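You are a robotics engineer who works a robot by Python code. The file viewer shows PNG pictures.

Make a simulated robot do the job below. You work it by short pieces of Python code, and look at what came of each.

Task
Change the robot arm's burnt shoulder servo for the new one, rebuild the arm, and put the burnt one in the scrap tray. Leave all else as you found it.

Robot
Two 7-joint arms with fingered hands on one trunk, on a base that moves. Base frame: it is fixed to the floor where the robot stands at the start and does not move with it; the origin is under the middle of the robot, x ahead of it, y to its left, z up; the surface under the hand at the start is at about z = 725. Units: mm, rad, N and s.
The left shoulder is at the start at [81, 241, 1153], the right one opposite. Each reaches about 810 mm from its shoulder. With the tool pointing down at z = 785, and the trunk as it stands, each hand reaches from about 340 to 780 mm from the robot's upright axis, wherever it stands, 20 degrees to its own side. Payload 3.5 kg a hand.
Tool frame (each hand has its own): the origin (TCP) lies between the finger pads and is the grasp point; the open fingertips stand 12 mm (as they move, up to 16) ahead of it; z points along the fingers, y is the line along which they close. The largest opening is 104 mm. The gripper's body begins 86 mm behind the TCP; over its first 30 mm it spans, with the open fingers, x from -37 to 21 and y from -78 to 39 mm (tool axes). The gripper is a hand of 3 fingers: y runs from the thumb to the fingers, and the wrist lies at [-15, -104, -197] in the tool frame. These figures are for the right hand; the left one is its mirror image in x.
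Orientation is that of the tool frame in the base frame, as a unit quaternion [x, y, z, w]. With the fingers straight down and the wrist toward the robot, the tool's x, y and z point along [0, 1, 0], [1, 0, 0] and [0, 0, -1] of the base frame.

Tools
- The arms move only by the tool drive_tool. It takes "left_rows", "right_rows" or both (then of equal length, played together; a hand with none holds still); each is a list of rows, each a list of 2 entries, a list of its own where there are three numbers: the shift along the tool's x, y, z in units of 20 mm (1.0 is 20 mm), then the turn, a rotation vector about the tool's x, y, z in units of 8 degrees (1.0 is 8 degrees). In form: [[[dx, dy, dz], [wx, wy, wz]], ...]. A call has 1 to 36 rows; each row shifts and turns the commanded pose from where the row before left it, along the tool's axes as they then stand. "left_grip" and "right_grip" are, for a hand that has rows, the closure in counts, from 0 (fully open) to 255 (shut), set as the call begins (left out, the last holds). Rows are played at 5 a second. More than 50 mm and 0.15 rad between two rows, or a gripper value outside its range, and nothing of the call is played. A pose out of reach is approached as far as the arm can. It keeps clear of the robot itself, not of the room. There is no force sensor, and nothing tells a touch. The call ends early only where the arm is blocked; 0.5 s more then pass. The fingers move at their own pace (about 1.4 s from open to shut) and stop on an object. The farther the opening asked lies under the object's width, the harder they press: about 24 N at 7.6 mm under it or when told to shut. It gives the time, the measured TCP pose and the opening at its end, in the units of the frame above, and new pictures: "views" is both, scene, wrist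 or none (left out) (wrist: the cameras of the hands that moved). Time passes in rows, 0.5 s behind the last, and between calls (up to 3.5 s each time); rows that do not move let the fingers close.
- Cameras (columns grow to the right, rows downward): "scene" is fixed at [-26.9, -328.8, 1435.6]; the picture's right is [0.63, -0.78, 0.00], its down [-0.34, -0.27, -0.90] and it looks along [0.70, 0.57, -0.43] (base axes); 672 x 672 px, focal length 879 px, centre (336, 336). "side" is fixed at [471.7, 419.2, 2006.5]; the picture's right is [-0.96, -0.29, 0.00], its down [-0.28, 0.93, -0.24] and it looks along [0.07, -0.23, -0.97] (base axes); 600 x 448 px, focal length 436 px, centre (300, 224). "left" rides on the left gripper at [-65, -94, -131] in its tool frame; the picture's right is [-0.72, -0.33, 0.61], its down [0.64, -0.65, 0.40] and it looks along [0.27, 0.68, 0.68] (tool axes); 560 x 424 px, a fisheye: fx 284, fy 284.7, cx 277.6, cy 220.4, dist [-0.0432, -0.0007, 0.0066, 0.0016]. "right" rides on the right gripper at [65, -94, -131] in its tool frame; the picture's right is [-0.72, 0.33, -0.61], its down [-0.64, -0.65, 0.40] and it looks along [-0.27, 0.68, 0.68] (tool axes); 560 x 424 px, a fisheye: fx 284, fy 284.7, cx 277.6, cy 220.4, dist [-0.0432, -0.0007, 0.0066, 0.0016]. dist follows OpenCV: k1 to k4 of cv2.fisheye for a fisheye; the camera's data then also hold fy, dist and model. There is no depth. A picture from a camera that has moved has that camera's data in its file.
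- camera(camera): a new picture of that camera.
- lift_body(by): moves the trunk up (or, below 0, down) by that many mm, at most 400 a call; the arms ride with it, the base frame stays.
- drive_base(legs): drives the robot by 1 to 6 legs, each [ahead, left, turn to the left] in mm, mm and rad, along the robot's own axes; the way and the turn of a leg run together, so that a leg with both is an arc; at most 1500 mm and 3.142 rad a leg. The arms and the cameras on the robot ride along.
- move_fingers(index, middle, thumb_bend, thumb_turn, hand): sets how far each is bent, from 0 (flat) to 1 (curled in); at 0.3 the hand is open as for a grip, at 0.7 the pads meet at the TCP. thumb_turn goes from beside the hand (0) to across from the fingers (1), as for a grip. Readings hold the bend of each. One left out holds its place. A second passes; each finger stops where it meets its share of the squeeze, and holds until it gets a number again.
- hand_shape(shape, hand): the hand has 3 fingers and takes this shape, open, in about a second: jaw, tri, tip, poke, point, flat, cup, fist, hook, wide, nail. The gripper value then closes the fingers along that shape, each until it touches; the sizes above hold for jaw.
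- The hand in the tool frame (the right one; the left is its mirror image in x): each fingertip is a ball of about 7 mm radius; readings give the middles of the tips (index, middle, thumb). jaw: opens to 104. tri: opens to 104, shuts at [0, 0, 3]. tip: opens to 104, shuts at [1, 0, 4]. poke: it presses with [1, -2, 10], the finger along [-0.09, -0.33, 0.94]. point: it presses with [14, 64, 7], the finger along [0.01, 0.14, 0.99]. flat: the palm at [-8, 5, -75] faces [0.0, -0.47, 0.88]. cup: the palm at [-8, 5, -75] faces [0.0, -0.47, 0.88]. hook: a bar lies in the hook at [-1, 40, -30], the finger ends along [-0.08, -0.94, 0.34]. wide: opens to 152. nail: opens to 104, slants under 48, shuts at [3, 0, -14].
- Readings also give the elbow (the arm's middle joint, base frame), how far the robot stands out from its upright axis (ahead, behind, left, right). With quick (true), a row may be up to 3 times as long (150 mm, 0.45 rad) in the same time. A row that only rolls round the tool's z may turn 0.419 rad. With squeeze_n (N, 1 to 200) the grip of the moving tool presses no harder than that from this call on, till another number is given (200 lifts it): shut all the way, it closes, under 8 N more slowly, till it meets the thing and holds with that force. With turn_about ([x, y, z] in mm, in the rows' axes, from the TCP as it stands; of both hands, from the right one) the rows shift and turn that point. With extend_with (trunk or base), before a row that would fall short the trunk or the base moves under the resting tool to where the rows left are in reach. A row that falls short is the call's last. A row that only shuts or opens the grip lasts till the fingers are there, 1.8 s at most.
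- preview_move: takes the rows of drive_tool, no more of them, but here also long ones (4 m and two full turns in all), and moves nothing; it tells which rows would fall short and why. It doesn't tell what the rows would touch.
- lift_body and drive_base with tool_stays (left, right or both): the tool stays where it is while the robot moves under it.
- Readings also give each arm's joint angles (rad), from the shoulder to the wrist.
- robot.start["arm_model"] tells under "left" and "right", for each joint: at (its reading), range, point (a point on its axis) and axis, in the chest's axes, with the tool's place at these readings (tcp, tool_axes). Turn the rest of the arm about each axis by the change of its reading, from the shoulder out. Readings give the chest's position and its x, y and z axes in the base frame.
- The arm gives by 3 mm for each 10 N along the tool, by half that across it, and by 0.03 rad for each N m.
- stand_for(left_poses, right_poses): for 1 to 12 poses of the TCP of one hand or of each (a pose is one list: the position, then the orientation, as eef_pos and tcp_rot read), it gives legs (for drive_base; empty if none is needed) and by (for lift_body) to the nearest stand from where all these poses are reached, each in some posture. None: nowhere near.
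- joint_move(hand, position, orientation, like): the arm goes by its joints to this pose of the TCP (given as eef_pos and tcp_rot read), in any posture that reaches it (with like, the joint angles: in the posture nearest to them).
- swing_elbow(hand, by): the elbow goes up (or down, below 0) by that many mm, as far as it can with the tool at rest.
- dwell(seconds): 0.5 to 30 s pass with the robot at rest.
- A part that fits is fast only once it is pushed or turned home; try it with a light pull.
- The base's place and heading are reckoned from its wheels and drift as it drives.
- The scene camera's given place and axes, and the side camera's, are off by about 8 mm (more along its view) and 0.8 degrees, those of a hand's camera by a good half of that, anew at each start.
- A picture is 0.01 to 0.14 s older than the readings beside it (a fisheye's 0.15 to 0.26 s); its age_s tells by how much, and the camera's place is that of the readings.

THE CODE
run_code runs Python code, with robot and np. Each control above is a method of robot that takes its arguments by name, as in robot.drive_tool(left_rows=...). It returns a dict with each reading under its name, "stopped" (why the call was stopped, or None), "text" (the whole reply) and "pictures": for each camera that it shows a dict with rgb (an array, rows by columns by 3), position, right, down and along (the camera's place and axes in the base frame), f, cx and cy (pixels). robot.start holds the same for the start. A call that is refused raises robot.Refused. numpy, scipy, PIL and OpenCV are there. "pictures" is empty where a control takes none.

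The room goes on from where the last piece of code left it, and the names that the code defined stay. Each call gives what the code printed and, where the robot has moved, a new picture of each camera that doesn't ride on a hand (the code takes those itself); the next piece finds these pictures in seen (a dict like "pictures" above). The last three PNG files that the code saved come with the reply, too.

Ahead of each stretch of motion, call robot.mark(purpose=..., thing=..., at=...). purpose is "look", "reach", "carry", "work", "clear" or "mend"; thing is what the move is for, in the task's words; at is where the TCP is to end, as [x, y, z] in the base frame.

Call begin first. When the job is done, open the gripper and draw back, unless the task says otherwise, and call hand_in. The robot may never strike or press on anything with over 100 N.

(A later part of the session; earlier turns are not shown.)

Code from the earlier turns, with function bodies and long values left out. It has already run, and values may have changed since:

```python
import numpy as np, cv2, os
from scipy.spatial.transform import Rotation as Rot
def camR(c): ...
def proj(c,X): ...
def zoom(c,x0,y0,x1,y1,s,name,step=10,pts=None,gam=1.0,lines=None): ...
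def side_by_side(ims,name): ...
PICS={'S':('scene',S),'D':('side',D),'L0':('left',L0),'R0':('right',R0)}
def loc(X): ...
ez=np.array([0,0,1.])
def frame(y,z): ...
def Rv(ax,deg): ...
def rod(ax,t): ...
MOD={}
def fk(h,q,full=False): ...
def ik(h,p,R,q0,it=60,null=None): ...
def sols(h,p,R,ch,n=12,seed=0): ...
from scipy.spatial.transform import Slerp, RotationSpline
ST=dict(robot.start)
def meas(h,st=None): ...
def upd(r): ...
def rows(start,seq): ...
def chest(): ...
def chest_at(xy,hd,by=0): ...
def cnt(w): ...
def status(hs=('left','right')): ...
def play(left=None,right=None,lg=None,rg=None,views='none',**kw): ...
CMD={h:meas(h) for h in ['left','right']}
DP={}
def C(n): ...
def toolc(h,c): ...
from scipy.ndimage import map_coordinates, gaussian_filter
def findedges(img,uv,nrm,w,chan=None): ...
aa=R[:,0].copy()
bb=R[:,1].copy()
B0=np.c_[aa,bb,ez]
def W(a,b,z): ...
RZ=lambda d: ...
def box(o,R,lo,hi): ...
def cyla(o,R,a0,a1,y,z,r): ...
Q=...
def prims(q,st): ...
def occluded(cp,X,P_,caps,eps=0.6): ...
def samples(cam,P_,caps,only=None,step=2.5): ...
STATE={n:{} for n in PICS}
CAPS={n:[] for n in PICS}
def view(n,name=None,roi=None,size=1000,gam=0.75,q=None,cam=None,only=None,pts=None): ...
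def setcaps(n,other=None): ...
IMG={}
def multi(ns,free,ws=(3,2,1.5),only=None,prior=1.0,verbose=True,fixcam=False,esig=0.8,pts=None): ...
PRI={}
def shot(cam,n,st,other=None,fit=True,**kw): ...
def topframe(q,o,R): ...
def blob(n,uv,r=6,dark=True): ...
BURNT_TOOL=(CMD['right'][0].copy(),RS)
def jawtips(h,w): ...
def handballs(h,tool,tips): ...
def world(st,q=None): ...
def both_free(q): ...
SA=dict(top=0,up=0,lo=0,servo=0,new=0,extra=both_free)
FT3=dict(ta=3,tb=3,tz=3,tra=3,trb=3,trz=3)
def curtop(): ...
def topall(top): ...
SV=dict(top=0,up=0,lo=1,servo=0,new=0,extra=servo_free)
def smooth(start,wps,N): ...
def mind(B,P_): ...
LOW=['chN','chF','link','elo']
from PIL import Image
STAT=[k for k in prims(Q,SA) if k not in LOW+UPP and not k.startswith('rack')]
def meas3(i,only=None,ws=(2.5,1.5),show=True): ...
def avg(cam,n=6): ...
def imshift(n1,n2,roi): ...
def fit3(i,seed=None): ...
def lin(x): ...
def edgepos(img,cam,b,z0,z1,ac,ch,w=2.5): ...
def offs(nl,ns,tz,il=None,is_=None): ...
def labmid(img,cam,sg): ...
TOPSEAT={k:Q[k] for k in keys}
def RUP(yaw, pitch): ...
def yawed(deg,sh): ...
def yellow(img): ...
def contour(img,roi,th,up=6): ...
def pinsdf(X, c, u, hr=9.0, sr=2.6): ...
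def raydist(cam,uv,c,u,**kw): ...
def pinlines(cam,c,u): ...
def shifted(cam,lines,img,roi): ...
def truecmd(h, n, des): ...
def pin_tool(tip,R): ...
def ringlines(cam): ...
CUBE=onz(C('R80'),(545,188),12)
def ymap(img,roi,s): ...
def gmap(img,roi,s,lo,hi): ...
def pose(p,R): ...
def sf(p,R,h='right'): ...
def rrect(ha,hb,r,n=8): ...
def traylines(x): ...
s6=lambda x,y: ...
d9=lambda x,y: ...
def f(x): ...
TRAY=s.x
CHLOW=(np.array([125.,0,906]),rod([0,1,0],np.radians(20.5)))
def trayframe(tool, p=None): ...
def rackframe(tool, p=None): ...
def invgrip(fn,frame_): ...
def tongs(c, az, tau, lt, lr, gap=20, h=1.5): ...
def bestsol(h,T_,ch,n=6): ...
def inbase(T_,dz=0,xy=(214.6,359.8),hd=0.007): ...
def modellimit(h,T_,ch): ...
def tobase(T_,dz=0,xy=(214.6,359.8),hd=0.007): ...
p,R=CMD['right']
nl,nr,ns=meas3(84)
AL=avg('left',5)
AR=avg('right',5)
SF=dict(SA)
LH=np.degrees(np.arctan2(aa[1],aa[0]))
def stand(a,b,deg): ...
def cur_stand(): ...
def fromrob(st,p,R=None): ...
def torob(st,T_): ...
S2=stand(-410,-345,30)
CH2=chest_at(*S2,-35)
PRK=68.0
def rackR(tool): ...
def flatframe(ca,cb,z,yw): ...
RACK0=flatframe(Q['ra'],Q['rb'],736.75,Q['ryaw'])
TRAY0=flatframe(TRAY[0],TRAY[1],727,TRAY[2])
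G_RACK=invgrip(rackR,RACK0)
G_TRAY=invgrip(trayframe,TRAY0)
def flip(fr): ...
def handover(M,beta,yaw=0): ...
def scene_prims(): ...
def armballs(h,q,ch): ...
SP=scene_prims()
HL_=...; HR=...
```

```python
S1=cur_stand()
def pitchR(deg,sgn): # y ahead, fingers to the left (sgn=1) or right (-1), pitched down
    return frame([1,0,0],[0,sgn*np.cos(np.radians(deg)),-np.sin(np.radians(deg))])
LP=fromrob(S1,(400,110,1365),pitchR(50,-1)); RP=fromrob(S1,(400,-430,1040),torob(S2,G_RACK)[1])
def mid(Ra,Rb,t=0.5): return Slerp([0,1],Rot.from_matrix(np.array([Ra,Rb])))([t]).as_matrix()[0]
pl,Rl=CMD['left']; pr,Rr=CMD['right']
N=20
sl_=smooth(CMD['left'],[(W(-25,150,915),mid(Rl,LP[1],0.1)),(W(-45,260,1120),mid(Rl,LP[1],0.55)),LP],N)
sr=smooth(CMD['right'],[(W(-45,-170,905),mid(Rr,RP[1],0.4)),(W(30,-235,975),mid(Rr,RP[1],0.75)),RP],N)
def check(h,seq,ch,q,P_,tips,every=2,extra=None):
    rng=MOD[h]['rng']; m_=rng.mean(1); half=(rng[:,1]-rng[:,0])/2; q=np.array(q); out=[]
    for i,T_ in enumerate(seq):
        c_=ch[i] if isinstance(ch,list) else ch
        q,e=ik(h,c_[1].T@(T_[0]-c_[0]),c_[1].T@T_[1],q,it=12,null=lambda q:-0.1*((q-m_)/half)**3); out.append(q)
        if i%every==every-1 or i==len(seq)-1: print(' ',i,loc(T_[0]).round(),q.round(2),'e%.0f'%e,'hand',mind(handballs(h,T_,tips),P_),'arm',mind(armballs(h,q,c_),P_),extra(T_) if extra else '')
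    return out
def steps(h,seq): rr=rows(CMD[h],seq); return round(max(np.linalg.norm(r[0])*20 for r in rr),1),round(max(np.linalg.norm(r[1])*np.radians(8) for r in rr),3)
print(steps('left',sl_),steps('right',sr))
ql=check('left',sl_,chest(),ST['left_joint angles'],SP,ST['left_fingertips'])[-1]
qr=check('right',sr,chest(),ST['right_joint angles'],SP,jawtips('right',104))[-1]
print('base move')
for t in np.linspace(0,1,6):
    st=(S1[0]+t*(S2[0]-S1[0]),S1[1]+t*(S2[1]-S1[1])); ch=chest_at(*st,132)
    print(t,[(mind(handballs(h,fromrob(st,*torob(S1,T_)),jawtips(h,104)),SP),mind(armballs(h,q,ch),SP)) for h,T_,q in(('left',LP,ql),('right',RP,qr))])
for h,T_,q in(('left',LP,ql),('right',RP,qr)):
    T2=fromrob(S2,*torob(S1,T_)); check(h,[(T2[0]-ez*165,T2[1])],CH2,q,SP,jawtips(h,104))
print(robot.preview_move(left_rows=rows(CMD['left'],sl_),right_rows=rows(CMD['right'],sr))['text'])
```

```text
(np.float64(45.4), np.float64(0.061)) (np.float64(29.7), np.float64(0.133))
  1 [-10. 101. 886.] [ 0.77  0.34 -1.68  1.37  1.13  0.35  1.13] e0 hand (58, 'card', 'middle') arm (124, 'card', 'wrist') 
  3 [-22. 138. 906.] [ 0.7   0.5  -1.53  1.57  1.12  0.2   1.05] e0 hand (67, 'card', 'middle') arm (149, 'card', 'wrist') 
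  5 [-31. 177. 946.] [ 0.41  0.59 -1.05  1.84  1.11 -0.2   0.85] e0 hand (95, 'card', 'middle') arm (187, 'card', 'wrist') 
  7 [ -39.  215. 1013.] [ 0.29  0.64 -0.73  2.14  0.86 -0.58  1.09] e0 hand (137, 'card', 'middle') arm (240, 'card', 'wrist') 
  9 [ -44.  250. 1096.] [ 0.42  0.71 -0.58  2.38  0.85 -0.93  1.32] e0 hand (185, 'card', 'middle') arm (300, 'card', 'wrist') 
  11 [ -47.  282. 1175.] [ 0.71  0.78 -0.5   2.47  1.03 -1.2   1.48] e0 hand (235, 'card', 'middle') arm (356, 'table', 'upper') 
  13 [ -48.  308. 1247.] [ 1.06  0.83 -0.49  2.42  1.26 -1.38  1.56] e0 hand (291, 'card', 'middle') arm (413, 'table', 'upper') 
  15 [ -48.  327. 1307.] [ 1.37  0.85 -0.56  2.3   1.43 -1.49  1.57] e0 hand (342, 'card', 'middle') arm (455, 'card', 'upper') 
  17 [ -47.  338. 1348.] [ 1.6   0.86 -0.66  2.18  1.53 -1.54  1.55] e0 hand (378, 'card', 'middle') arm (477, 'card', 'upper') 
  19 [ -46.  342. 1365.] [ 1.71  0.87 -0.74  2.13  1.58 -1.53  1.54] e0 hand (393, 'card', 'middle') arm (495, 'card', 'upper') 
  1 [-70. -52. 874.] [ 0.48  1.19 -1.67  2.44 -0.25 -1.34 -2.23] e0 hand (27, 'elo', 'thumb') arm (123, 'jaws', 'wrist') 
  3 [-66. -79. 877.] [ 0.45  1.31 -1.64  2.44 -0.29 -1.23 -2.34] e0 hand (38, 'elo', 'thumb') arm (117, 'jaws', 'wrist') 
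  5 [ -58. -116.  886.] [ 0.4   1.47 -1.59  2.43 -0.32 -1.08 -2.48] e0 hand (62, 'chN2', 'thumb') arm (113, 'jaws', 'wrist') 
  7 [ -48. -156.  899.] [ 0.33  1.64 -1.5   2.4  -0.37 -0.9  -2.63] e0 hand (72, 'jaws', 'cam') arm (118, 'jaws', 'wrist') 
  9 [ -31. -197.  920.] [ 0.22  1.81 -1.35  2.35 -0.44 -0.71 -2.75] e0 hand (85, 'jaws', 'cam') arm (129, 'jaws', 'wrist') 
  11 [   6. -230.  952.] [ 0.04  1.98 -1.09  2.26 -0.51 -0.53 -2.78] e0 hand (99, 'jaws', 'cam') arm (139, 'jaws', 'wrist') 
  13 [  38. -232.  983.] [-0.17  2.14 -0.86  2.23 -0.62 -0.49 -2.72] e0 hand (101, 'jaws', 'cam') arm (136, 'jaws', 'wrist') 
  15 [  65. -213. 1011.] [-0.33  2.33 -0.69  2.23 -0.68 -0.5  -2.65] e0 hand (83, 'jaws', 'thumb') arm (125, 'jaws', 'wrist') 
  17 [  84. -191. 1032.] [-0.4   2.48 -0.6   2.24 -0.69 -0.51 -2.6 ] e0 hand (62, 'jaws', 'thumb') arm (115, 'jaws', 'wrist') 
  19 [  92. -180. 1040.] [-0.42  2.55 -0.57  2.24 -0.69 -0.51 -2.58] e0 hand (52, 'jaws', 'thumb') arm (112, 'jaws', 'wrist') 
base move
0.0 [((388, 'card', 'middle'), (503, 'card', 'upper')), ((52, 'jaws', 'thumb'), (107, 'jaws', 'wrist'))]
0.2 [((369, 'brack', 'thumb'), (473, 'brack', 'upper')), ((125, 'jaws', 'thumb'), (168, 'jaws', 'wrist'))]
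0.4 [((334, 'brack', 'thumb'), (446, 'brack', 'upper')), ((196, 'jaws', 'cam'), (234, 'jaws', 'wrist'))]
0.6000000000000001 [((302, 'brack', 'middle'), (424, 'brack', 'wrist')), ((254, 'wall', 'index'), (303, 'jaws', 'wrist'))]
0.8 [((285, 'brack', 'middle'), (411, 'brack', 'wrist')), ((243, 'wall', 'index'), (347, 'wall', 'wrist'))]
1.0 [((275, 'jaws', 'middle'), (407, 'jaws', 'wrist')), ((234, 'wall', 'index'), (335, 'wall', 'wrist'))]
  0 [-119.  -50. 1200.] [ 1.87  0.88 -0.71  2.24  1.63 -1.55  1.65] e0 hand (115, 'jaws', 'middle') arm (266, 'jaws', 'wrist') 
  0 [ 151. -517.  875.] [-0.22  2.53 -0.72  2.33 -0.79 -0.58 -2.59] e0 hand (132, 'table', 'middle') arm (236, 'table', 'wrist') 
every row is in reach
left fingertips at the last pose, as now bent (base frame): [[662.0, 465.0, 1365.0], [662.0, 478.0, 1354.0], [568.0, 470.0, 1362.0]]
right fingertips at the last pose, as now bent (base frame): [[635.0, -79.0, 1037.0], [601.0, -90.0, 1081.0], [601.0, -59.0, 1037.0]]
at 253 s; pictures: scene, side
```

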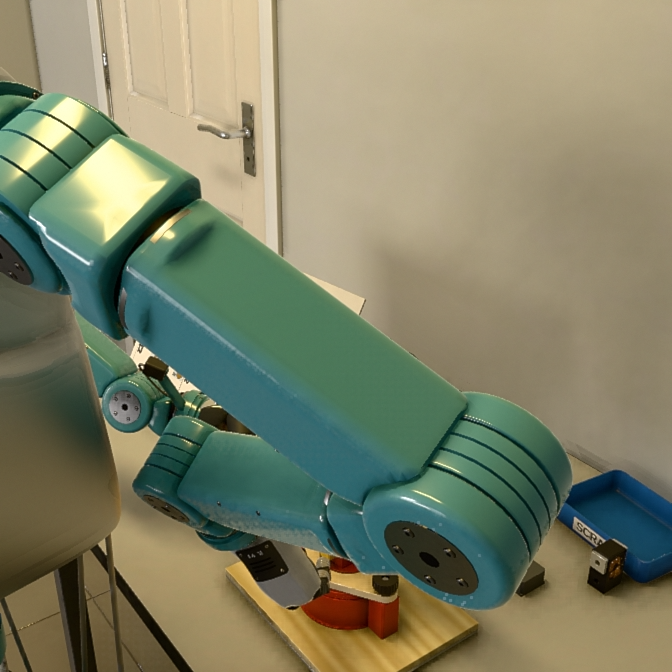

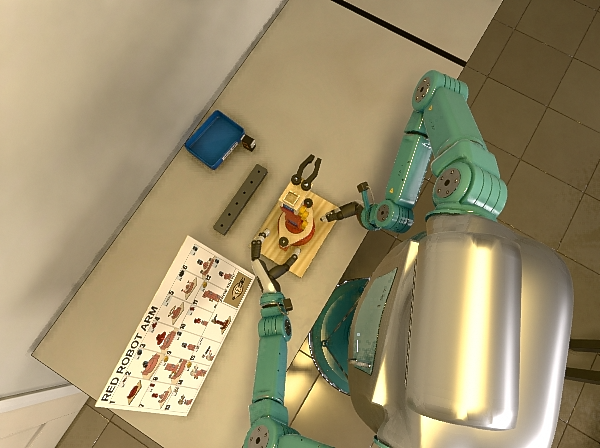

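```python
RP=fromrob(S1,(440,-480,1010),torob(S2,(G_RACK[0],Rv(aa,13)@G_RACK[1]))[1])
sr=smooth(CMD['right'],[(W(-45,-175,900),mid(Rr,RP[1],0.4)),(W(45,-250,955),mid(Rr,RP[1],0.75)),RP],N)
print(steps('right',sr)); qr=check('right',sr,chest(),ST['right_joint angles'],SP,jawtips('right',104),every=4)[-1]
pv=robot.preview_move(left_rows=rows(CMD['left'],sl_),right_rows=rows(CMD['right'],sr))['text']; print(pv)
assert pv.startswith('every')
robot.mark(purpose='mend',thing='pin rack (as a tool to lift the fallen camera cube)',at=list(map(float,G_RACK[0])))
r=play(left=sl_,right=sr,lg=cnt(64))
r=upd(robot.hand_shape(shape='jaw',hand='right')); status(['right']); print(ST['stands out'],ST['trunk travel left (down, up)'])
nl,nr,ns=meas3(85); shot('side','D85',SF,fit=False)
Image.fromarray(np.hstack([C(nl)['rgb'],C(nr)['rgb']])).resize((1680,636),Image.LANCZOS).save('a.png')
```

```text
(np.float64(32.3), np.float64(0.124))
  3 [-66. -79. 877.] [ 0.43  1.3  -1.64  2.43 -0.33 -1.23 -2.3 ] e0 hand (39, 'elo', 'thumb') arm (121, 'jaws', 'wrist') 
  7 [ -49. -160.  895.] [ 0.28  1.63 -1.52  2.35 -0.56 -0.89 -2.45] e0 hand (89, 'jaws', 'cam') arm (132, 'jaws', 'wrist') 
  11 [  15. -245.  937.] [ 0.16  1.87 -1.27  2.1  -0.96 -0.5  -2.35] e0 hand (129, 'jaws', 'cam') arm (167, 'jaws', 'wrist') 
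  15 [  96. -235.  985.] [-0.03  1.93 -0.83  1.96 -1.08 -0.27 -2.45] e0 hand (118, 'jaws', 'thumb') arm (158, 'jaws', 'wrist') 
  19 [ 144. -218. 1010.] [-0.27  1.99 -0.5   1.87 -1.23 -0.19 -2.34] e0 hand (114, 'jaws', 'thumb') arm (150, 'jaws', 'wrist') 
every row is in reach
left fingertips at the last pose, as now bent (base frame): [[662.0, 465.0, 1365.0], [662.0, 478.0, 1354.0], [568.0, 470.0, 1362.0]]
right fingertips at the last pose, as now bent (base frame): [[676.0, -128.0, 1006.0], [637.0, -146.0, 1043.0], [642.0, -108.0, 1007.0]]
t 258.0 stopped None
left loc [ -45.61  341.14 1364.8 ] err(loc) [ 0.3  -1.26 -0.2 ] rot err deg [-0.38  0.14 -0.02] w 63.2 tips [[-6.0, 39.4, 4.3], [10.8, 38.9, 4.9], [-0.3, -40.9, 2.8]] q [1.588, 0.773, -0.572, 2.126, 1.511, -1.658, 1.532] el [-246.  621. 1296.]
right loc [ 143.22 -219.38 1009.6 ] err(loc) [-0.55 -1.68 -0.4 ] rot err deg [ 0.44 -0.38 -0.05] w 23.9 tips [[0.0, 19.7, 4.0], [-7.5, -4.3, -47.1], [0.1, -20.1, 3.2]] q [-0.077, 1.871, -0.572, 1.861, -0.853, -0.068, -2.817] el [-190. -368. 1354.]
right loc [ 142.88 -219.26 1009.5 ] err(loc) [-0.89 -1.56 -0.5 ] rot err deg [ 0.44 -0.38 -0.05] w 96.0 tips [[6.0, 55.9, 4.1], [-11.5, 55.4, 4.1], [0.4, -59.0, 2.3]] q [-0.075, 1.869, -0.574, 1.861, -0.853, -0.068, -2.817] el [-190. -368. 1354.]
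[504.0, 240.0, 516.0, 603.0] [-380.0, 374.0]
L85 tool(cam) [ -46.15  341.97 1364.38] minus cmd [-0.23 -0.44 -0.62] rot [-0.48  0.06  0.01] minus reading [-0.46  0.95 -0.32]
R85 tool(cam) [ 143.27 -219.43 1009.31] minus cmd [-0.5  -1.74 -0.69] rot [ 0.42 -0.49  0.02] minus reading [ 0.39 -0.17 -0.19]
at 259 s; pictures: scene, side, a.png
```

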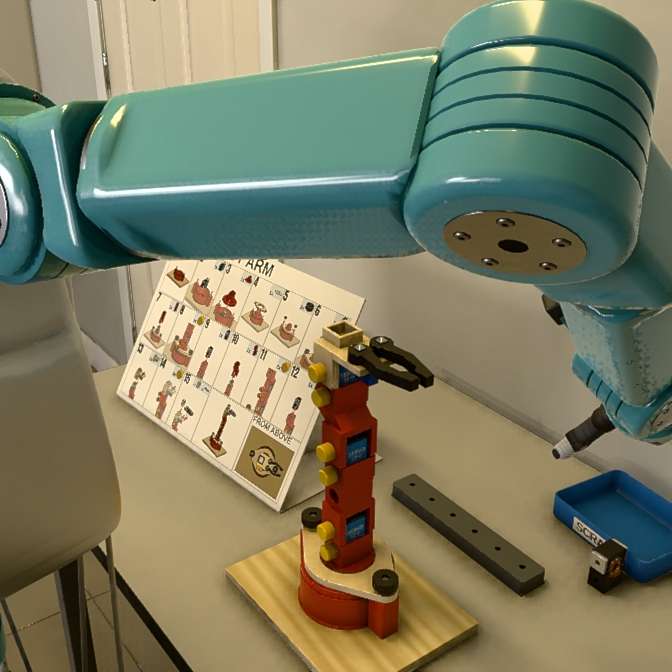

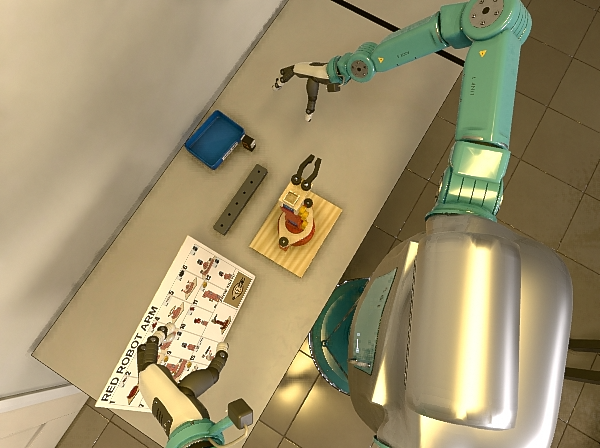

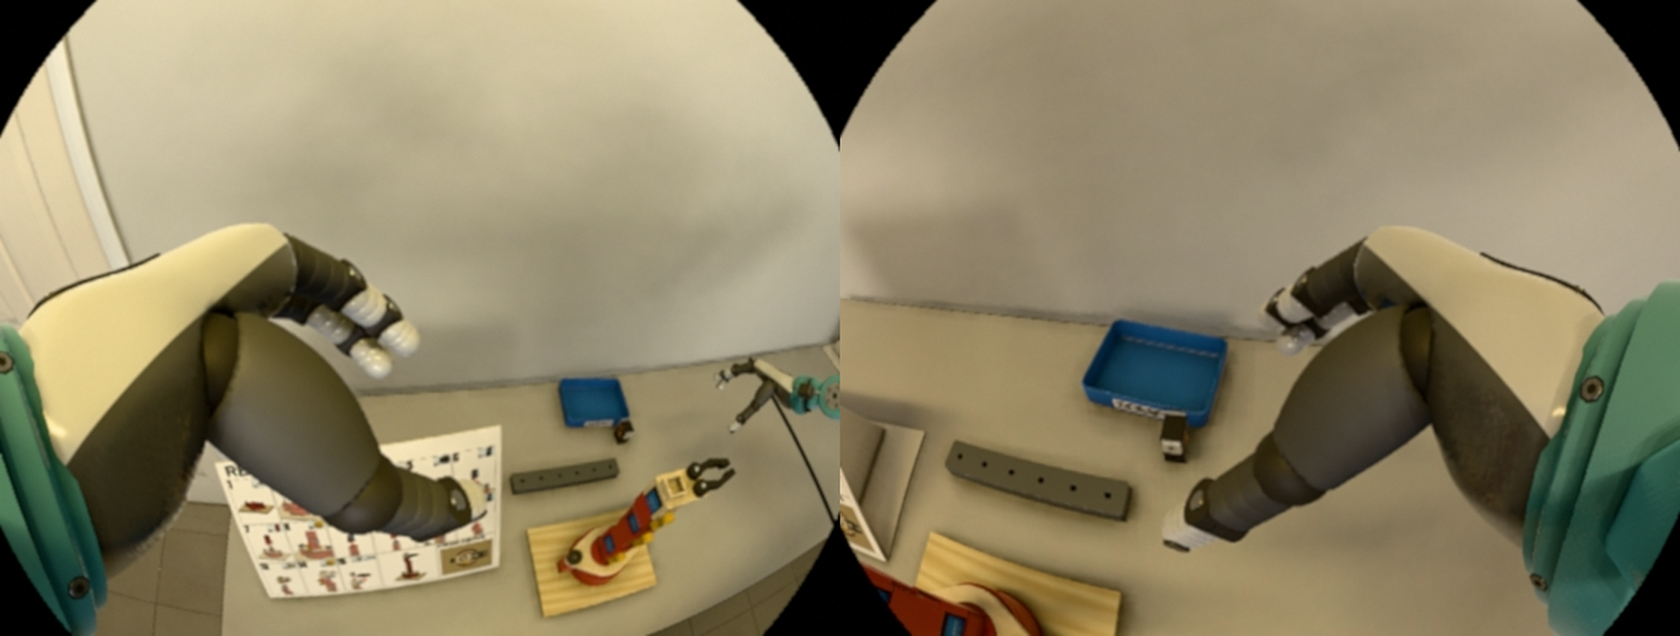

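```python
for n,cam in(('S85','scene'),('D85','side'),('L85','left'),('R85','right')): PICS[n][1]['rgb']=avg(cam,6); IMG.pop(n,None); STATE[n]=dict(SF)
side_by_side([zoom(C('S'),295,290,445,590,4,None,gam=0.8),zoom(C('S85'),295,290,445,590,4,None,gam=0.8)],'a.png')
DP['L85']=PRI['L85'].copy(); DP['R85']=PRI['R85'].copy()
multi(['S85','R85','L85','D85'],{'ra':3,'rb':3,'ryaw':2},ws=(4,2.5,1.5),only=['rack','board','nutA','nutB'])
side_by_side([view('R85',roi=(40,260,230,420),size=800),view('S85',roi=(380,460,560,610),size=750)],'b.png')
```

```text
R85 TCP [ 143.09 -219.02 1008.95] -cmd [-0.68 -1.32 -1.05] rot-cmd(loc) [ 0.56 -0.35 -0.04] dp [-0.45  0.28  0.13] sd [0.6  0.67 0.69] n 115
L85 TCP [ -45.5   341.92 1364.85] -cmd [ 0.42 -0.49 -0.15] rot-cmd(loc) [-0.42 -0.16 -0.06] dp [ 0.04 -0.52  0.09] sd [0.78 0.8  0.78] n 161
{'ra': '190.86±0.19', 'rb': '9.72±0.21', 'ryaw': '-1.20±0.10'} median res 0.21 px
at 259 s; pictures: a.png, b.png
```

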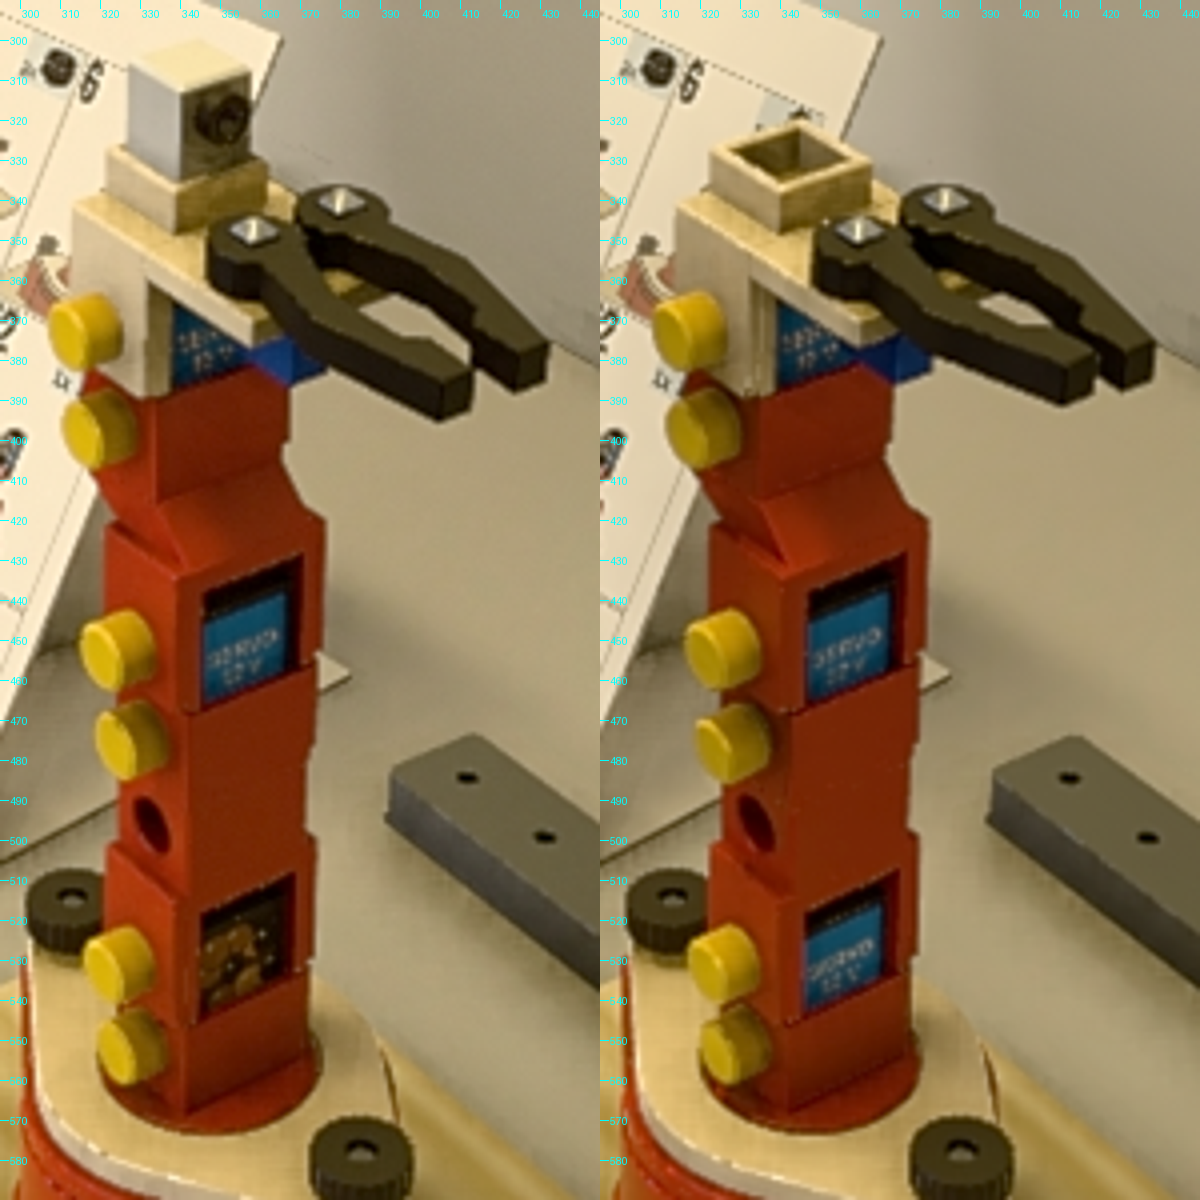

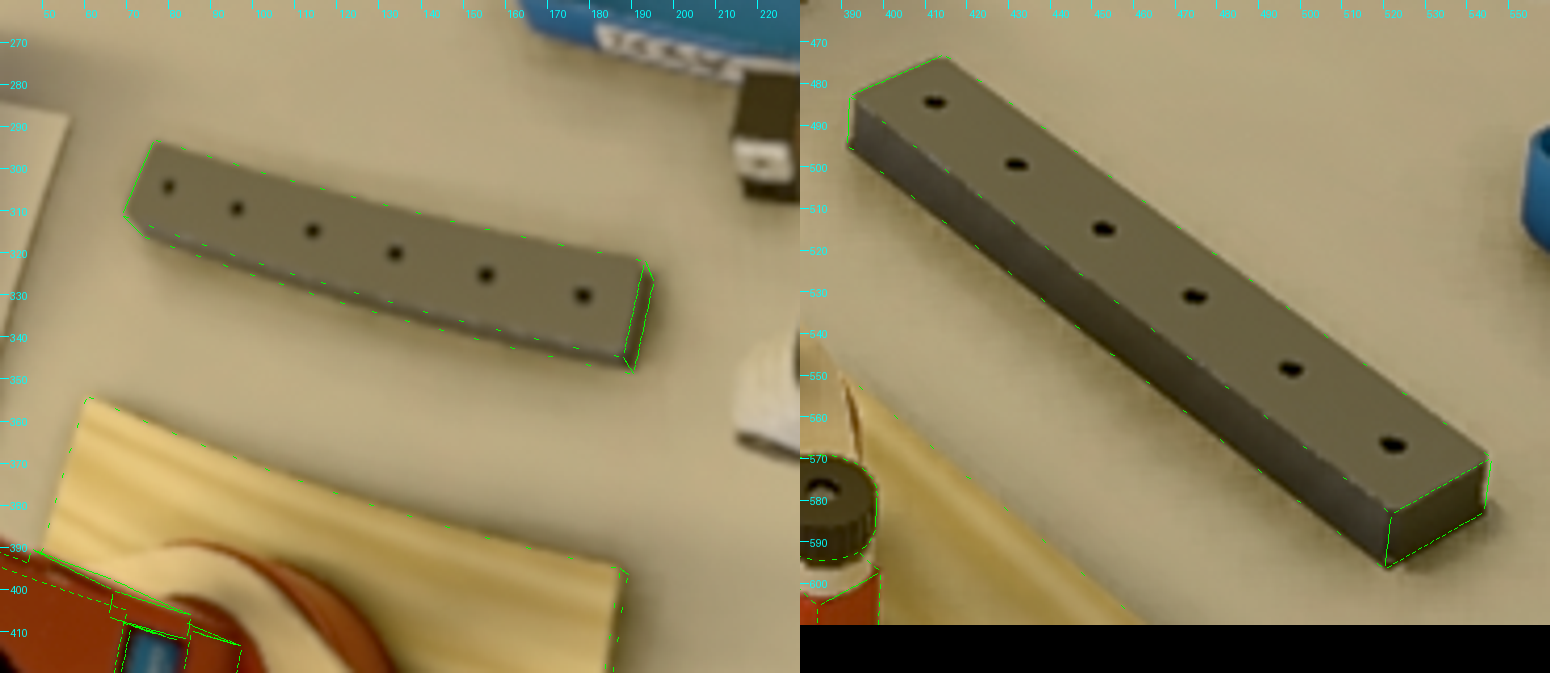

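```python
for nm,roi in(('card',(180,340,300,440)),('rack',(385,468,480,540)),('nutB',(368,565,402,600)),('board',(222,545,280,620))):
    print(nm,[(n,imshift('S',n,roi)[0].tolist()) for n in('S15','S34','S68','S85') ])
print()
for nm,roi in(('card',(110,300,200,400)),('rack',(208,160,272,238)),('tray',(180,105,235,172)),('table',(25,330,60,370))):
    out=[]
    for n in('D10','D15','D32','D76','D85'):
        try: out.append((n,imshift('D',n,roi)))
        except Exception as e: out.append((n,None))
    print(nm,out)
```

```text
Traceback (most recent call last):
  File "code208", line 2, in <module>
    print(nm,[(n,imshift('S',n,roi)[0].tolist()) for n in('S15','S34','S68','S85') ])
                 ~~~~~~~^^^^^^^^^^^
  File "code160", line 5, in imshift
    cc,M=cv2.findTransformECC(A,Bi,M,cv2.MOTION_TRANSLATION,(cv2.TERM_CRITERIA_EPS|cv2.TERM_CRITERIA_COUNT,100,1e-6),None,1); return M[:,2].round(2),round(cc,4)
         ~~~~~~~~~~~~~~~~~~~~^^^^^^^^^^^^^^^^^^^^^^^^^^^^^^^^^^^^^^^^^^^^^^^^^^^^^^^^^^^^^^^^^^^^^^^^^^^^^^^^^^^^^^^^^^^^^^^
cv2.error: OpenCV(4.12.0) /io/opencv/modules/video/src/ecc.cpp:589: error: (-7:Iterations do not converge) The algorithm stopped before its convergence. The correlation is going to be minimized. Images may be uncorrelated or non-overlapped in function 'findTransformECC'
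at 259 s; pictures: none, as the robot has not moved
```

```python
def tryshift(a,b,roi):
    try: s_,cc=imshift(a,b,roi); return (b,[round(float(v),2) for v in s_],cc) if cc>0.9 else None
    except Exception: return None
for nm,roi in(('card',(180,340,300,440)),('rack',(385,468,480,540)),('nutB',(368,565,402,600)),('board',(222,545,280,620))):
    print(nm,[x for x in (tryshift('S',n,roi) for n in('S15','S20','S34','S68','S85')) if x])
for nm,roi in(('card',(110,300,200,400)),('rack',(208,160,272,238)),('tray',(180,105,235,172)),('table',(25,330,60,370))):
    print(nm,[x for x in (tryshift('D',n,roi) for n in('D10','D15','D32','D76','D85')) if x])
for n in ('S','S85'): print(n,[blob(n,uv,5).round(2).tolist() for uv in((412,484.5),(432,499.5),(453,515),(475,531))])
for n in ('D','D85'): print(n,[blob(n,uv,3).round(2).tolist() for uv in((259,172),(252,182.5),(244.5,193),(237,204),(229.5,215),(222,225.5))])
```

```text
card [('S85', [-0.01, 0.02], 0.9945)]
rack [('S68', [0.57, 0.11], 0.9957), ('S85', [0.56, 0.09], 0.996)]
nutB [('S20', [-0.52, 0.36], 0.9206), ('S68', [0.24, -0.14], 0.9842), ('S85', [0.12, -0.04], 0.9933)]
board [('S85', [0.65, -0.39], 0.9426)]
card [('D10', [-0.01, -0.01], 0.9929), ('D15', [-0.01, -0.02], 0.9757), ('D32', [-0.01, -0.02], 0.9757), ('D76', [-0.02, -0.02], 0.9801)]
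rack [('D15', [-0.08, 0.07], 0.9899), ('D32', [-0.15, -0.25], 0.9766), ('D76', [-0.05, -0.31], 0.9522), ('D85', [-0.16, -0.2], 0.9864)]
tray [('D10', [-0.04, 0.01], 0.9917), ('D15', [-0.05, 0.02], 0.9932), ('D32', [-0.02, 0.02], 0.9933), ('D76', [-0.05, 0.03], 0.9962), ('D85', [-0.06, 0.04], 0.996)]
table [('D10', [-0.03, -0.02], 0.9995), ('D15', [-0.02, -0.03], 0.9994), ('D32', [-0.02, -0.03], 0.9994), ('D76', [0.0, -0.03], 0.9994), ('D85', [-0.01, -0.03], 0.998)]
S [[411.81, 484.53], [431.25, 499.43], [451.99, 515.02], [473.57, 531.38]]
S85 [[412.39, 484.66], [432.0, 499.54], [452.88, 515.01], [474.73, 531.29]]
D [[259.32, 172.23], [251.91, 182.79], [244.56, 193.15], [236.99, 203.99], [229.44, 214.87], [221.79, 225.9]]
D85 [[258.89, 171.83], [251.7, 182.18], [244.33, 192.87], [236.91, 203.5], [229.42, 214.48], [221.99, 225.47]]
at 259 s; pictures: none, as the robot has not moved
```

```python
def leg(s0,s1):
    th=(s1[1]-s0[1]+np.pi)%(2*np.pi)-np.pi; D=(rod([0,0,1],-s0[1]-th/2)@np.r_[s1[0]-s0[0],0])[:2]*(1 if abs(th)<1e-6 else (th/2)/np.sin(th/2)); return [float(D[0]),float(D[1]),float(th)]
def drive(legs):
    s0=cur_stand(); r=upd(robot.drive_base(legs=legs)); s1=cur_stand()
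    for h in CMD: CMD[h]=fromrob(s1,*torob(s0,CMD[h]))
    print('t',r['t'],'stopped',r['stopped'],'stand',loc(np.r_[s1[0],0]).round(1),round(np.degrees(s1[1])-LH,2),'out',ST['stands out']); status(); return r
def lift(by):
    z0={h:meas(h)[0][2] for h in CMD}; c0=chest()[0][2]; r=upd(robot.lift_body(by=by))
    for h in CMD: CMD[h]=(CMD[h][0]+ez*(meas(h)[0][2]-z0[h]),CMD[h][1])
    print('t',r['t'],'stopped',r['stopped'],'chest',torob(cur_stand(),chest())[0].round(1),round(np.degrees(np.arcsin(-chest()[1][2,0])),1),ST['trunk travel left (down, up)']); status(); return r
print(leg(S1,S2))
r=drive([leg(cur_stand(),S2)])
if not r['stopped']: r=lift(-160)
nl,nr,ns=meas3(86); shot('side','D86',SF,fit=False)
Image.fromarray(np.hstack([C(nl)['rgb'],C(nr)['rgb']])).resize((1680,636),Image.LANCZOS).save('a.png')
```

```text
[-188.22489778194566, -441.68161064515346, 0.26474806697426123]
t 262.1 stopped None stand [-412.9 -350.8    0. ] 29.27 out [507.0, 240.0, 516.0, 602.0]
left loc [-122.05  -49.22 1364.5 ] err(loc) [-4.33 10.06 -0.5 ] rot err deg [0.12 0.08 0.53] w 63.2 tips [[-6.0, 39.4, 4.3], [10.8, 38.9, 4.9], [-0.3, -40.9, 2.8]] q [1.597, 0.77, -0.578, 2.124, 1.51, -1.667, 1.531] el [-388.  168. 1298.]
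right loc [ 205.17 -543.57 1009.5 ] err(loc) [-0.47 10.82 -0.5 ] rot err deg [ 0.41 -0.38  0.59] w 103.7 tips [[5.8, 59.3, 2.8], [-10.4, 59.6, 3.3], [-0.3, -60.1, 1.2]] q [-0.079, 1.869, -0.571, 1.861, -0.853, -0.068, -2.819] el [ -74. -769. 1354.]
t 264.7 stopped None chest [  74.7    1.2 1126.9] 11.6 [-218.0, 536.0]
left loc [-122.14  -50.48 1204.7 ] err(loc) [-4.42  8.8  -0.5 ] rot err deg [ 0.11 -0.05  0.67] w 63.2 tips [[-6.0, 39.4, 4.3], [10.8, 38.9, 4.9], [-0.3, -40.9, 2.8]] q [1.745, 0.787, -0.506, 2.255, 1.592, -1.726, 1.665] el [-353.  192. 1141.]
right loc [ 206.06 -543.03  850.  ] err(loc) [ 0.42 11.36 -0.5 ] rot err deg [ 0.43 -0.36  0.5 ] w 103.8 tips [[5.8, 59.3, 2.8], [-10.4, 59.6, 3.3], [-0.3, -60.1, 1.2]] q [0.175, 1.979, -0.836, 1.979, -1.286, -0.22, -2.381] el [ -53. -752. 1220.]
L86 tool(cam) [-121.76  -49.24 1204.19] minus cmd [-4.04 10.04 -1.01] rot [ 0.05 -0.12  0.58] minus reading [ 0.38  1.24 -0.51]
R86 tool(cam) [ 206.06 -543.62  850.14] minus cmd [ 0.42 10.78 -0.36] rot [ 0.38 -0.38  0.57] minus reading [-0.   -0.58  0.14]
at 265 s; pictures: scene, side, a.png
```

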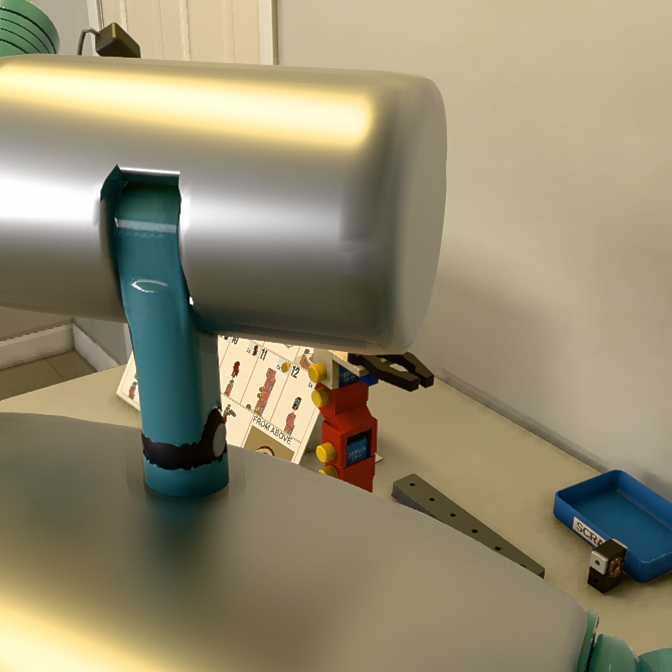

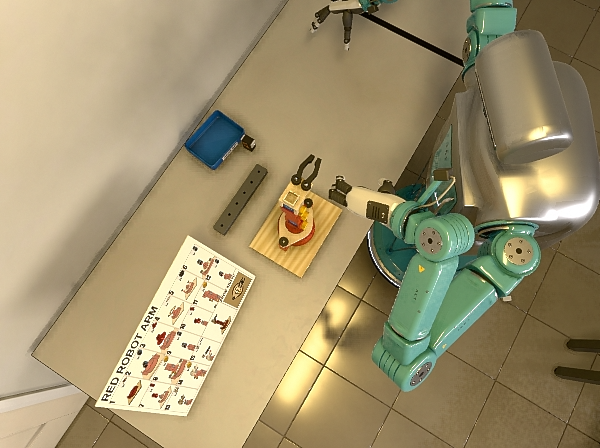

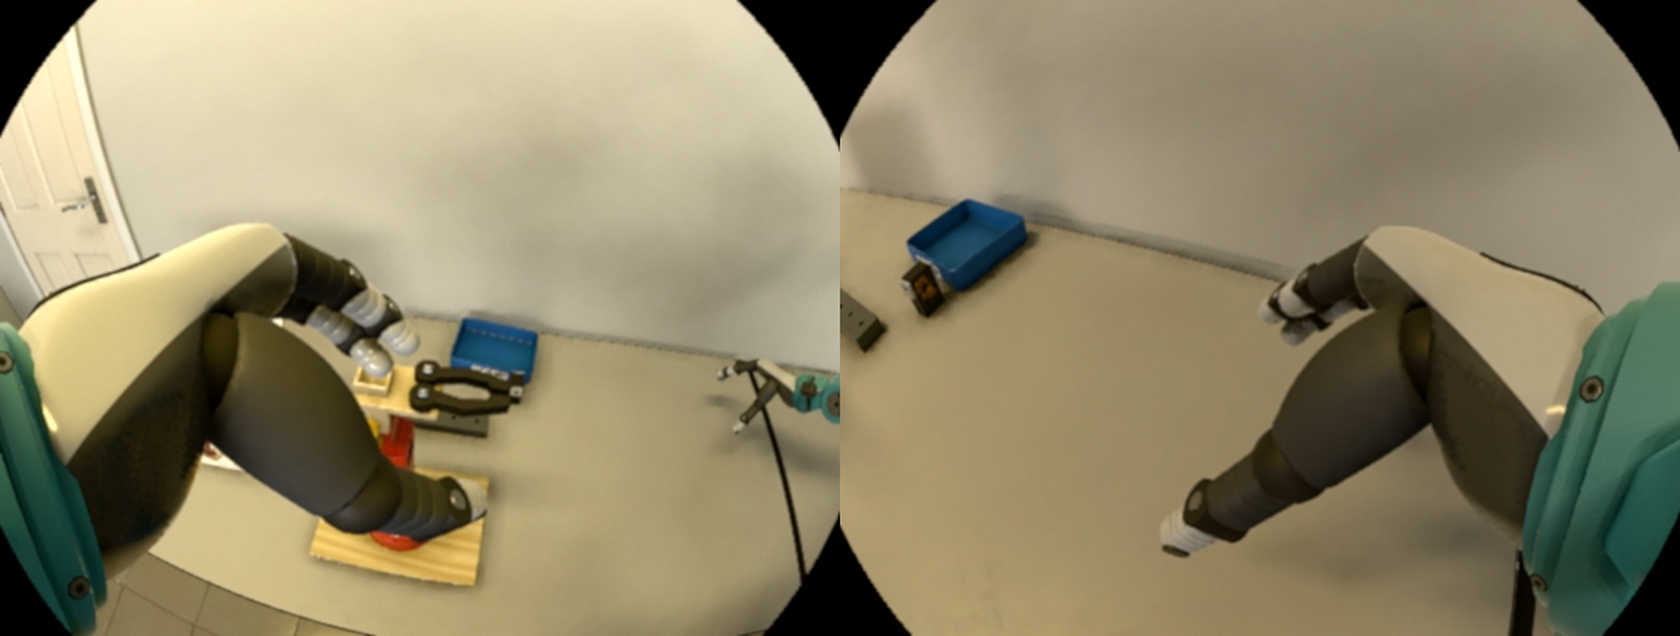

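```python
print(ST['robot x, y, heading'],ST['chest position'],ST['chest axes'])
def overlay(n,roi=None,s=2.5):
    c=C(n); K,U,uv,N=samples(c,prims(Q,STATE[n]),CAPS[n],step=1.5); T_=np.c_[-N[:,1],N[:,0]]*0.5
    return zoom(c,*(roi or (0,0,560,424)),s,None,gam=0.75,step=20,lines=[[a-t,a+t] for a,t in zip(uv,T_)]+[proj(c,L) for L in traylines(TRAY)])
for n in('L86','R86'): DP[n]=PRI[n].copy(); STATE[n]=dict(SF)
side_by_side([overlay('L86',(190,190,390,400),4),overlay('R86',(0,110,160,250),4.5)],'a.png')
```

```text
[85.6, -107.8, 0.259] [157.5, -87.5, 1126.9] [[0.9462, 0.2538, -0.2007], [-0.259, 0.9659, 0.0], [0.1938, 0.052, 0.9797]]
at 265 s; pictures: a.png
```

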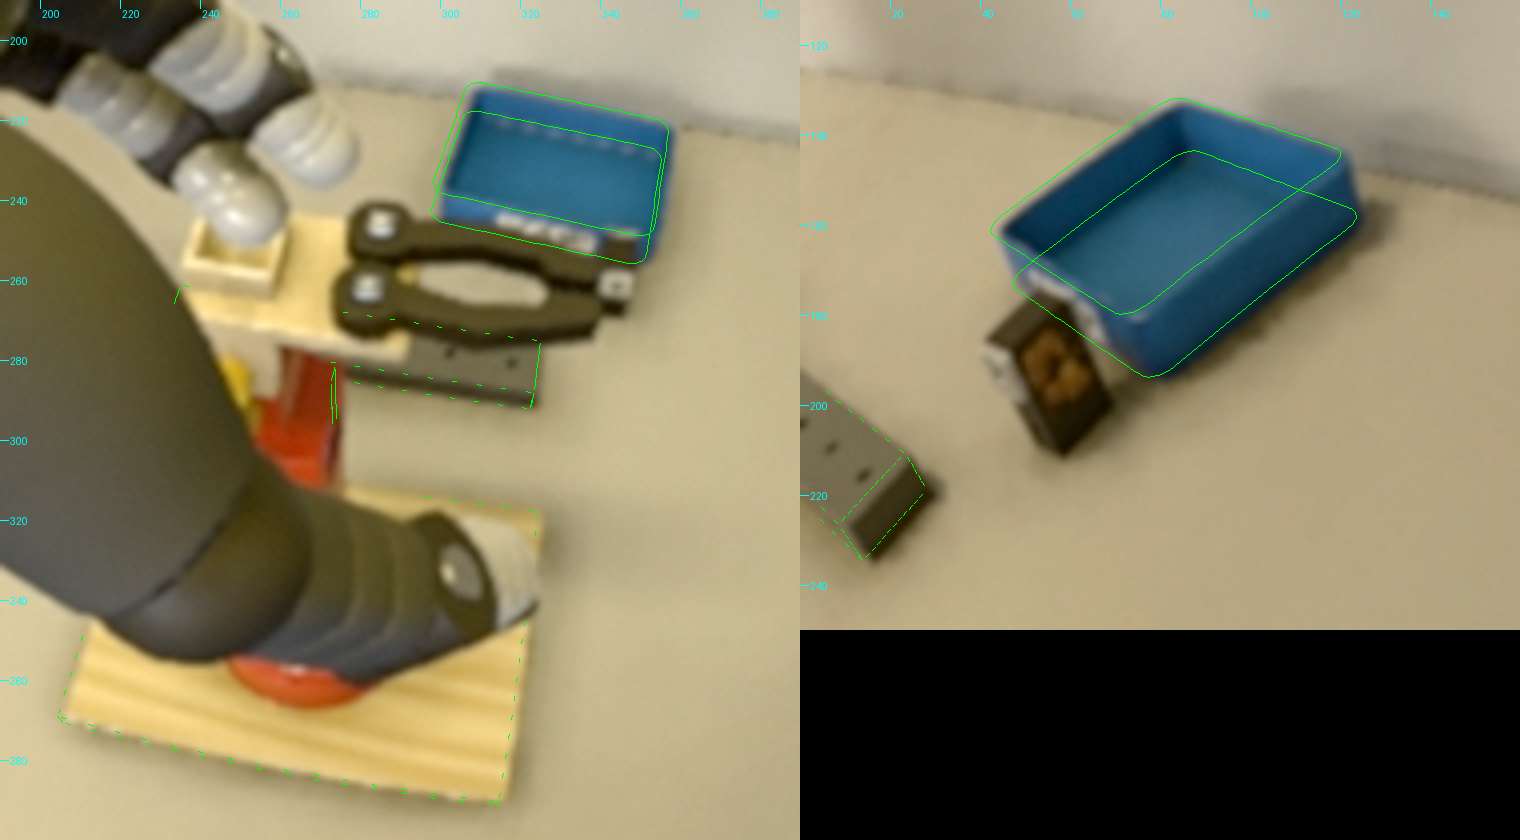

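```python
DR=[np.zeros(3),np.eye(3)]
def meas(h,st=None):
    st=st or ST; return DR[0]+DR[1]@np.array(st[h+'_eef_pos'],float),DR[1]@Rot.from_quat(st[h+'_tcp_rot']).as_matrix()
def chest(): return DR[0]+DR[1]@np.array(ST['chest position']),DR[1]@np.array(ST['chest axes']).T
def cur_stand():
    p,R=chest(); y=R[:,1]; hd=np.arctan2(-y[0],y[1]); x_,y_,_=ST['robot x, y, heading']; return (DR[0]+DR[1]@np.array([x_,y_,0]))[:2],hd
def movecam(c,t,R):
    c=dict(c); c['position']=t+R@np.array(c['position'],float)
    for a in('right','down','along'): c[a]=R@np.array(c[a],float)
    for k in('tool','toolr','cmd'):
        if k in c: c[k]=(t+R@c[k][0],R@c[k][1])
    return c
def snap(cam,name,n=1):
    c=dict(robot.camera(camera=cam)['pictures'][cam])
    if n>1: c['rgb']=avg(cam,n)
    if cam in('left','right'):
        c=movecam(c,*DR); c['toolr']=meas(cam); c['tool']=toolc(cam,c); c['tips']=ST[cam+'_fingertips']; c['cmd']=CMD[cam]
    PICS[name]=(cam,c); return c
def look(i,side=True,n=3):
    nl,nr='L%d'%i,'R%d'%i
    for cam,nm in(('left',nl),('right',nr))+((('side','D%d'%i),) if side else ()):
        c=snap(cam,nm,n); STATE[nm]=dict(SF); IMG.pop(nm,None); DP.pop(nm,None)
        if cam!='side': PRI[nm]=np.r_[camR(c).T@(c['toolr'][0]-c['tool'][0])*0.5,0,0,0]; DP[nm]=PRI[nm].copy()
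    setcaps(nl,[nr]); setcaps(nr,[nl])
    if side: setcaps('D%d'%i,[nl,nr])
    return nl,nr
def pair(nl,nr,name='a.png'): Image.fromarray(np.hstack([C(nl)['rgb'],C(nr)['rgb']])).resize((1680,636),Image.LANCZOS).save(name)
def redrift(t,R,names):
    DR[0],DR[1]=t+R@DR[0],R@DR[1]
    for n in names: PICS[n]=(PICS[n][0],movecam(PICS[n][1],t,R))
    for n in names: setcaps(n,[m for m in names if m!=n and m[1:]==n[1:]])
    for h in CMD: CMD[h]=(t+R@CMD[h][0],R@CMD[h][1])
def objedges(kind,dims,fr,cp):
    o,R=fr; c=np.linalg.solve(R,cp-o); X=[];T_=[]
    if kind=='tray':
        P2=rrect(79.6,59.8,12)[:-1]; t=np.roll(P2,-1,0)-np.roll(P2,1,0); t/=np.linalg.norm(t,axis=1)[:,None]; N2=np.c_[t[:,1],-t[:,0]]; face=((c[:2]-P2)*N2).sum(1)>0
        for z,ok in((31.,face^(c[2]>31)),(0.6,face^(c[2]<0))):   # outline only
            X+=list(np.c_[P2,np.full(len(P2),z)][ok]); T_+=list(np.c_[t,0*t[:,0]][ok])
        for i in np.where(face!=np.roll(face,1))[0]:
            for z in(6,12,19,25): X.append([*P2[i],z]); T_.append([0,0,1.])
    else:
        h=np.array(dims,float)
        for ax in range(3):
            j,k=(ax+1)%3,(ax+2)%3
            for s1 in(-1,1):
                for s2 in(-1,1):
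                    f1,f2=s1*c[j]>h[j],s2*c[k]>h[k]
                    if f1 or f2:
                        m=int(np.clip(h[ax]/2.2,3,30))
                        for t in np.linspace(-h[ax]+2,h[ax]-2,m):
                            u=np.zeros(3); u[ax]=t; u[j]=s1*h[j]; u[k]=s2*h[k]; X.append(u); T_.append(np.eye(3)[ax])
    return np.array(X,float),np.array(T_,float)
def objsamples(n,cam,ob_,others=None):
    kind,dims,fr=ob_; X,T_=objedges(kind,dims,fr,cam['position']); Xw=fr[0]+X@fr[1].T
    uv=proj(cam,Xw); t=proj(cam,Xw+0.3*T_@fr[1].T)-uv; t/=np.linalg.norm(t,axis=1)[:,None]+1e-9; H,W_=cam['rgb'].shape[:2]
    ok=(uv[:,0]>4)&(uv[:,0]<W_-4)&(uv[:,1]>4)&(uv[:,1]<H-4)&((Xw-cam['position'])@cam['along']>0)&~occluded(cam['position'],Xw,others or {},CAPS[n])
    if cam.get('model')=='fisheye': ok&=np.hypot(uv[:,0]-cam['cx'],uv[:,1]-cam['cy'])<295
    return X[ok],uv[ok],np.c_[-t[:,1],t[:,0]][ok]
def fitgen(pics,objs,x0,sig,camfn=None,ws=(4,2.5,1.5),pts=None,others=None,esig=0.8):
    camfn=camfn or (lambda n,x,c=None:BC[n]); BC={n:C(n) for n in pics}; x0=np.array(x0,float); sig=np.array(sig,float); y=np.zeros(len(x0))
    cf=lambda n,x:camfn(n,x,BC[n])
    for w in ws:
        x=x0+y*sig; E=[]
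        for n in pics:
            if n not in IMG: IMG[n]=gaussian_filter(PICS[n][1]['rgb'].astype(float),(0.5,0.5,0))
            for k,ob_ in enumerate(objs(x)):
                if w is None: continue
                X,uv,N=objsamples(n,cf(n,x),ob_,others)
                if len(X)==0: continue
                off,st=findedges(IMG[n],uv,N,w); wt=np.clip((st-3)/8,0,1)*(np.abs(off)<w); ok=wt>0
                if ok.any(): E.append((n,k,X[ok],(uv+N*off[:,None])[ok],N[ok],wt[ok]))
        def f(y):
            x=x0+y*sig; O=objs(x); cams={n:cf(n,x) for n in pics}; r=[y]
            for n,k,X,tg,N,wt in E: r.append(((proj(cams[n],O[k][2][0]+X@O[k][2][1].T)-tg)*N).sum(1)*wt/esig)
            for n,k,X,uv,sg in pts or []: r.append((proj(cams[n],O[k][2][0]+O[k][2][1]@np.array(X,float))[0]-uv)/sg)
            return np.concatenate(r)
        for it in range(2 if w else 6):
            r0=f(y); J=np.array([(f(y+1e-3*e)-r0)/1e-3 for e in np.eye(len(y))]).T; dy=np.zeros(len(y))
            for k in range(6):
                rr_=r0+J@dy; wt=1/(1+(rr_/1.5)**2) if w else np.ones(len(r0)); wt[:len(y)]=1; H=J.T@(J*wt[:,None]); dy=-np.linalg.solve(H,J.T@(wt*r0))
            y=y+dy
    x=x0+y*sig; print('fit',x.round(2),'sd',(np.sqrt(np.diag(np.linalg.inv(H)))*sig).round(2),'n',len(r0)-len(y),'med %.2f'%(np.median(np.abs(rr_[len(y):]))*esig)); return x
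def drawobjs(n,objs_,roi=None,size=800,gam=0.7,others=None,extra=None):
    cam=C(n); L=[];U=[]
    for ob_ in objs_:
        X,uv,N=objsamples(n,cam,ob_,others); T_=np.c_[-N[:,1],N[:,0]]*0.5; L+=[[a-t,a+t] for a,t in zip(uv,T_)]; U.append(uv)
    U=np.vstack(U)
    if roi is None: roi=np.r_[np.floor(U.min(0)-15),np.ceil(U.max(0)+15)] if len(U) else (0,0,560,424)
    return zoom(cam,*roi,size/max(roi[2]-roi[0],roi[3]-roi[1]),None,gam=gam,step=20,lines=L+(extra or []))
RD=(119.5,19.95,9.75)
def rh(fr): return fr[0],np.c_[fr[1][:,0],np.cross(fr[1][:,2],fr[1][:,0]),fr[1][:,2]]
RACK0=flatframe(Q['ra'],Q['rb'],736.75,Q['ryaw'])
BOARD=('box',(Q['bha'],Q['bhb'],Q['bt']/2),(W(Q['a0']+Q['ba'],Q['b0']+Q['bb'],Q['zb']-Q['bt']/2),B0@RZ(Q['byaw'])))
def driftfit(names,objs_,sig=(6,6,0.5),ws=(5,3,1.5),x0=(0,0,0),pts=None):
    pv=np.r_[cur_stand()[0],0]
    def tr(x): R=Rv(ez,x[2]); return pv-R@pv+aa*x[0]+bb*x[1],R
    x=fitgen(names,lambda x:objs_,x0,sig,camfn=lambda n,x,c:movecam(c,*tr(x)),ws=ws,pts=pts); redrift(*tr(x),names); return x
for h in CMD: CMD[h]=meas(h)
STATIC=[BOARD,('box',RD,RACK0),('tray',None,TRAY0)]
driftfit(['L86','R86'],STATIC)
side_by_side([drawobjs('L86',STATIC),drawobjs('R86',STATIC,roi=(0,110,160,250),size=720)],'a.png'); print(loc(np.r_[cur_stand()[0],0]),np.degrees(cur_stand()[1])-LH)
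```

```text
fit [ 2.59 -0.73  0.58] sd [0.3  0.59 0.05] n 478 med 0.55
[-410.25 -352.05    0.  ] 30.01728562985928
at 265 s; pictures: a.png
```

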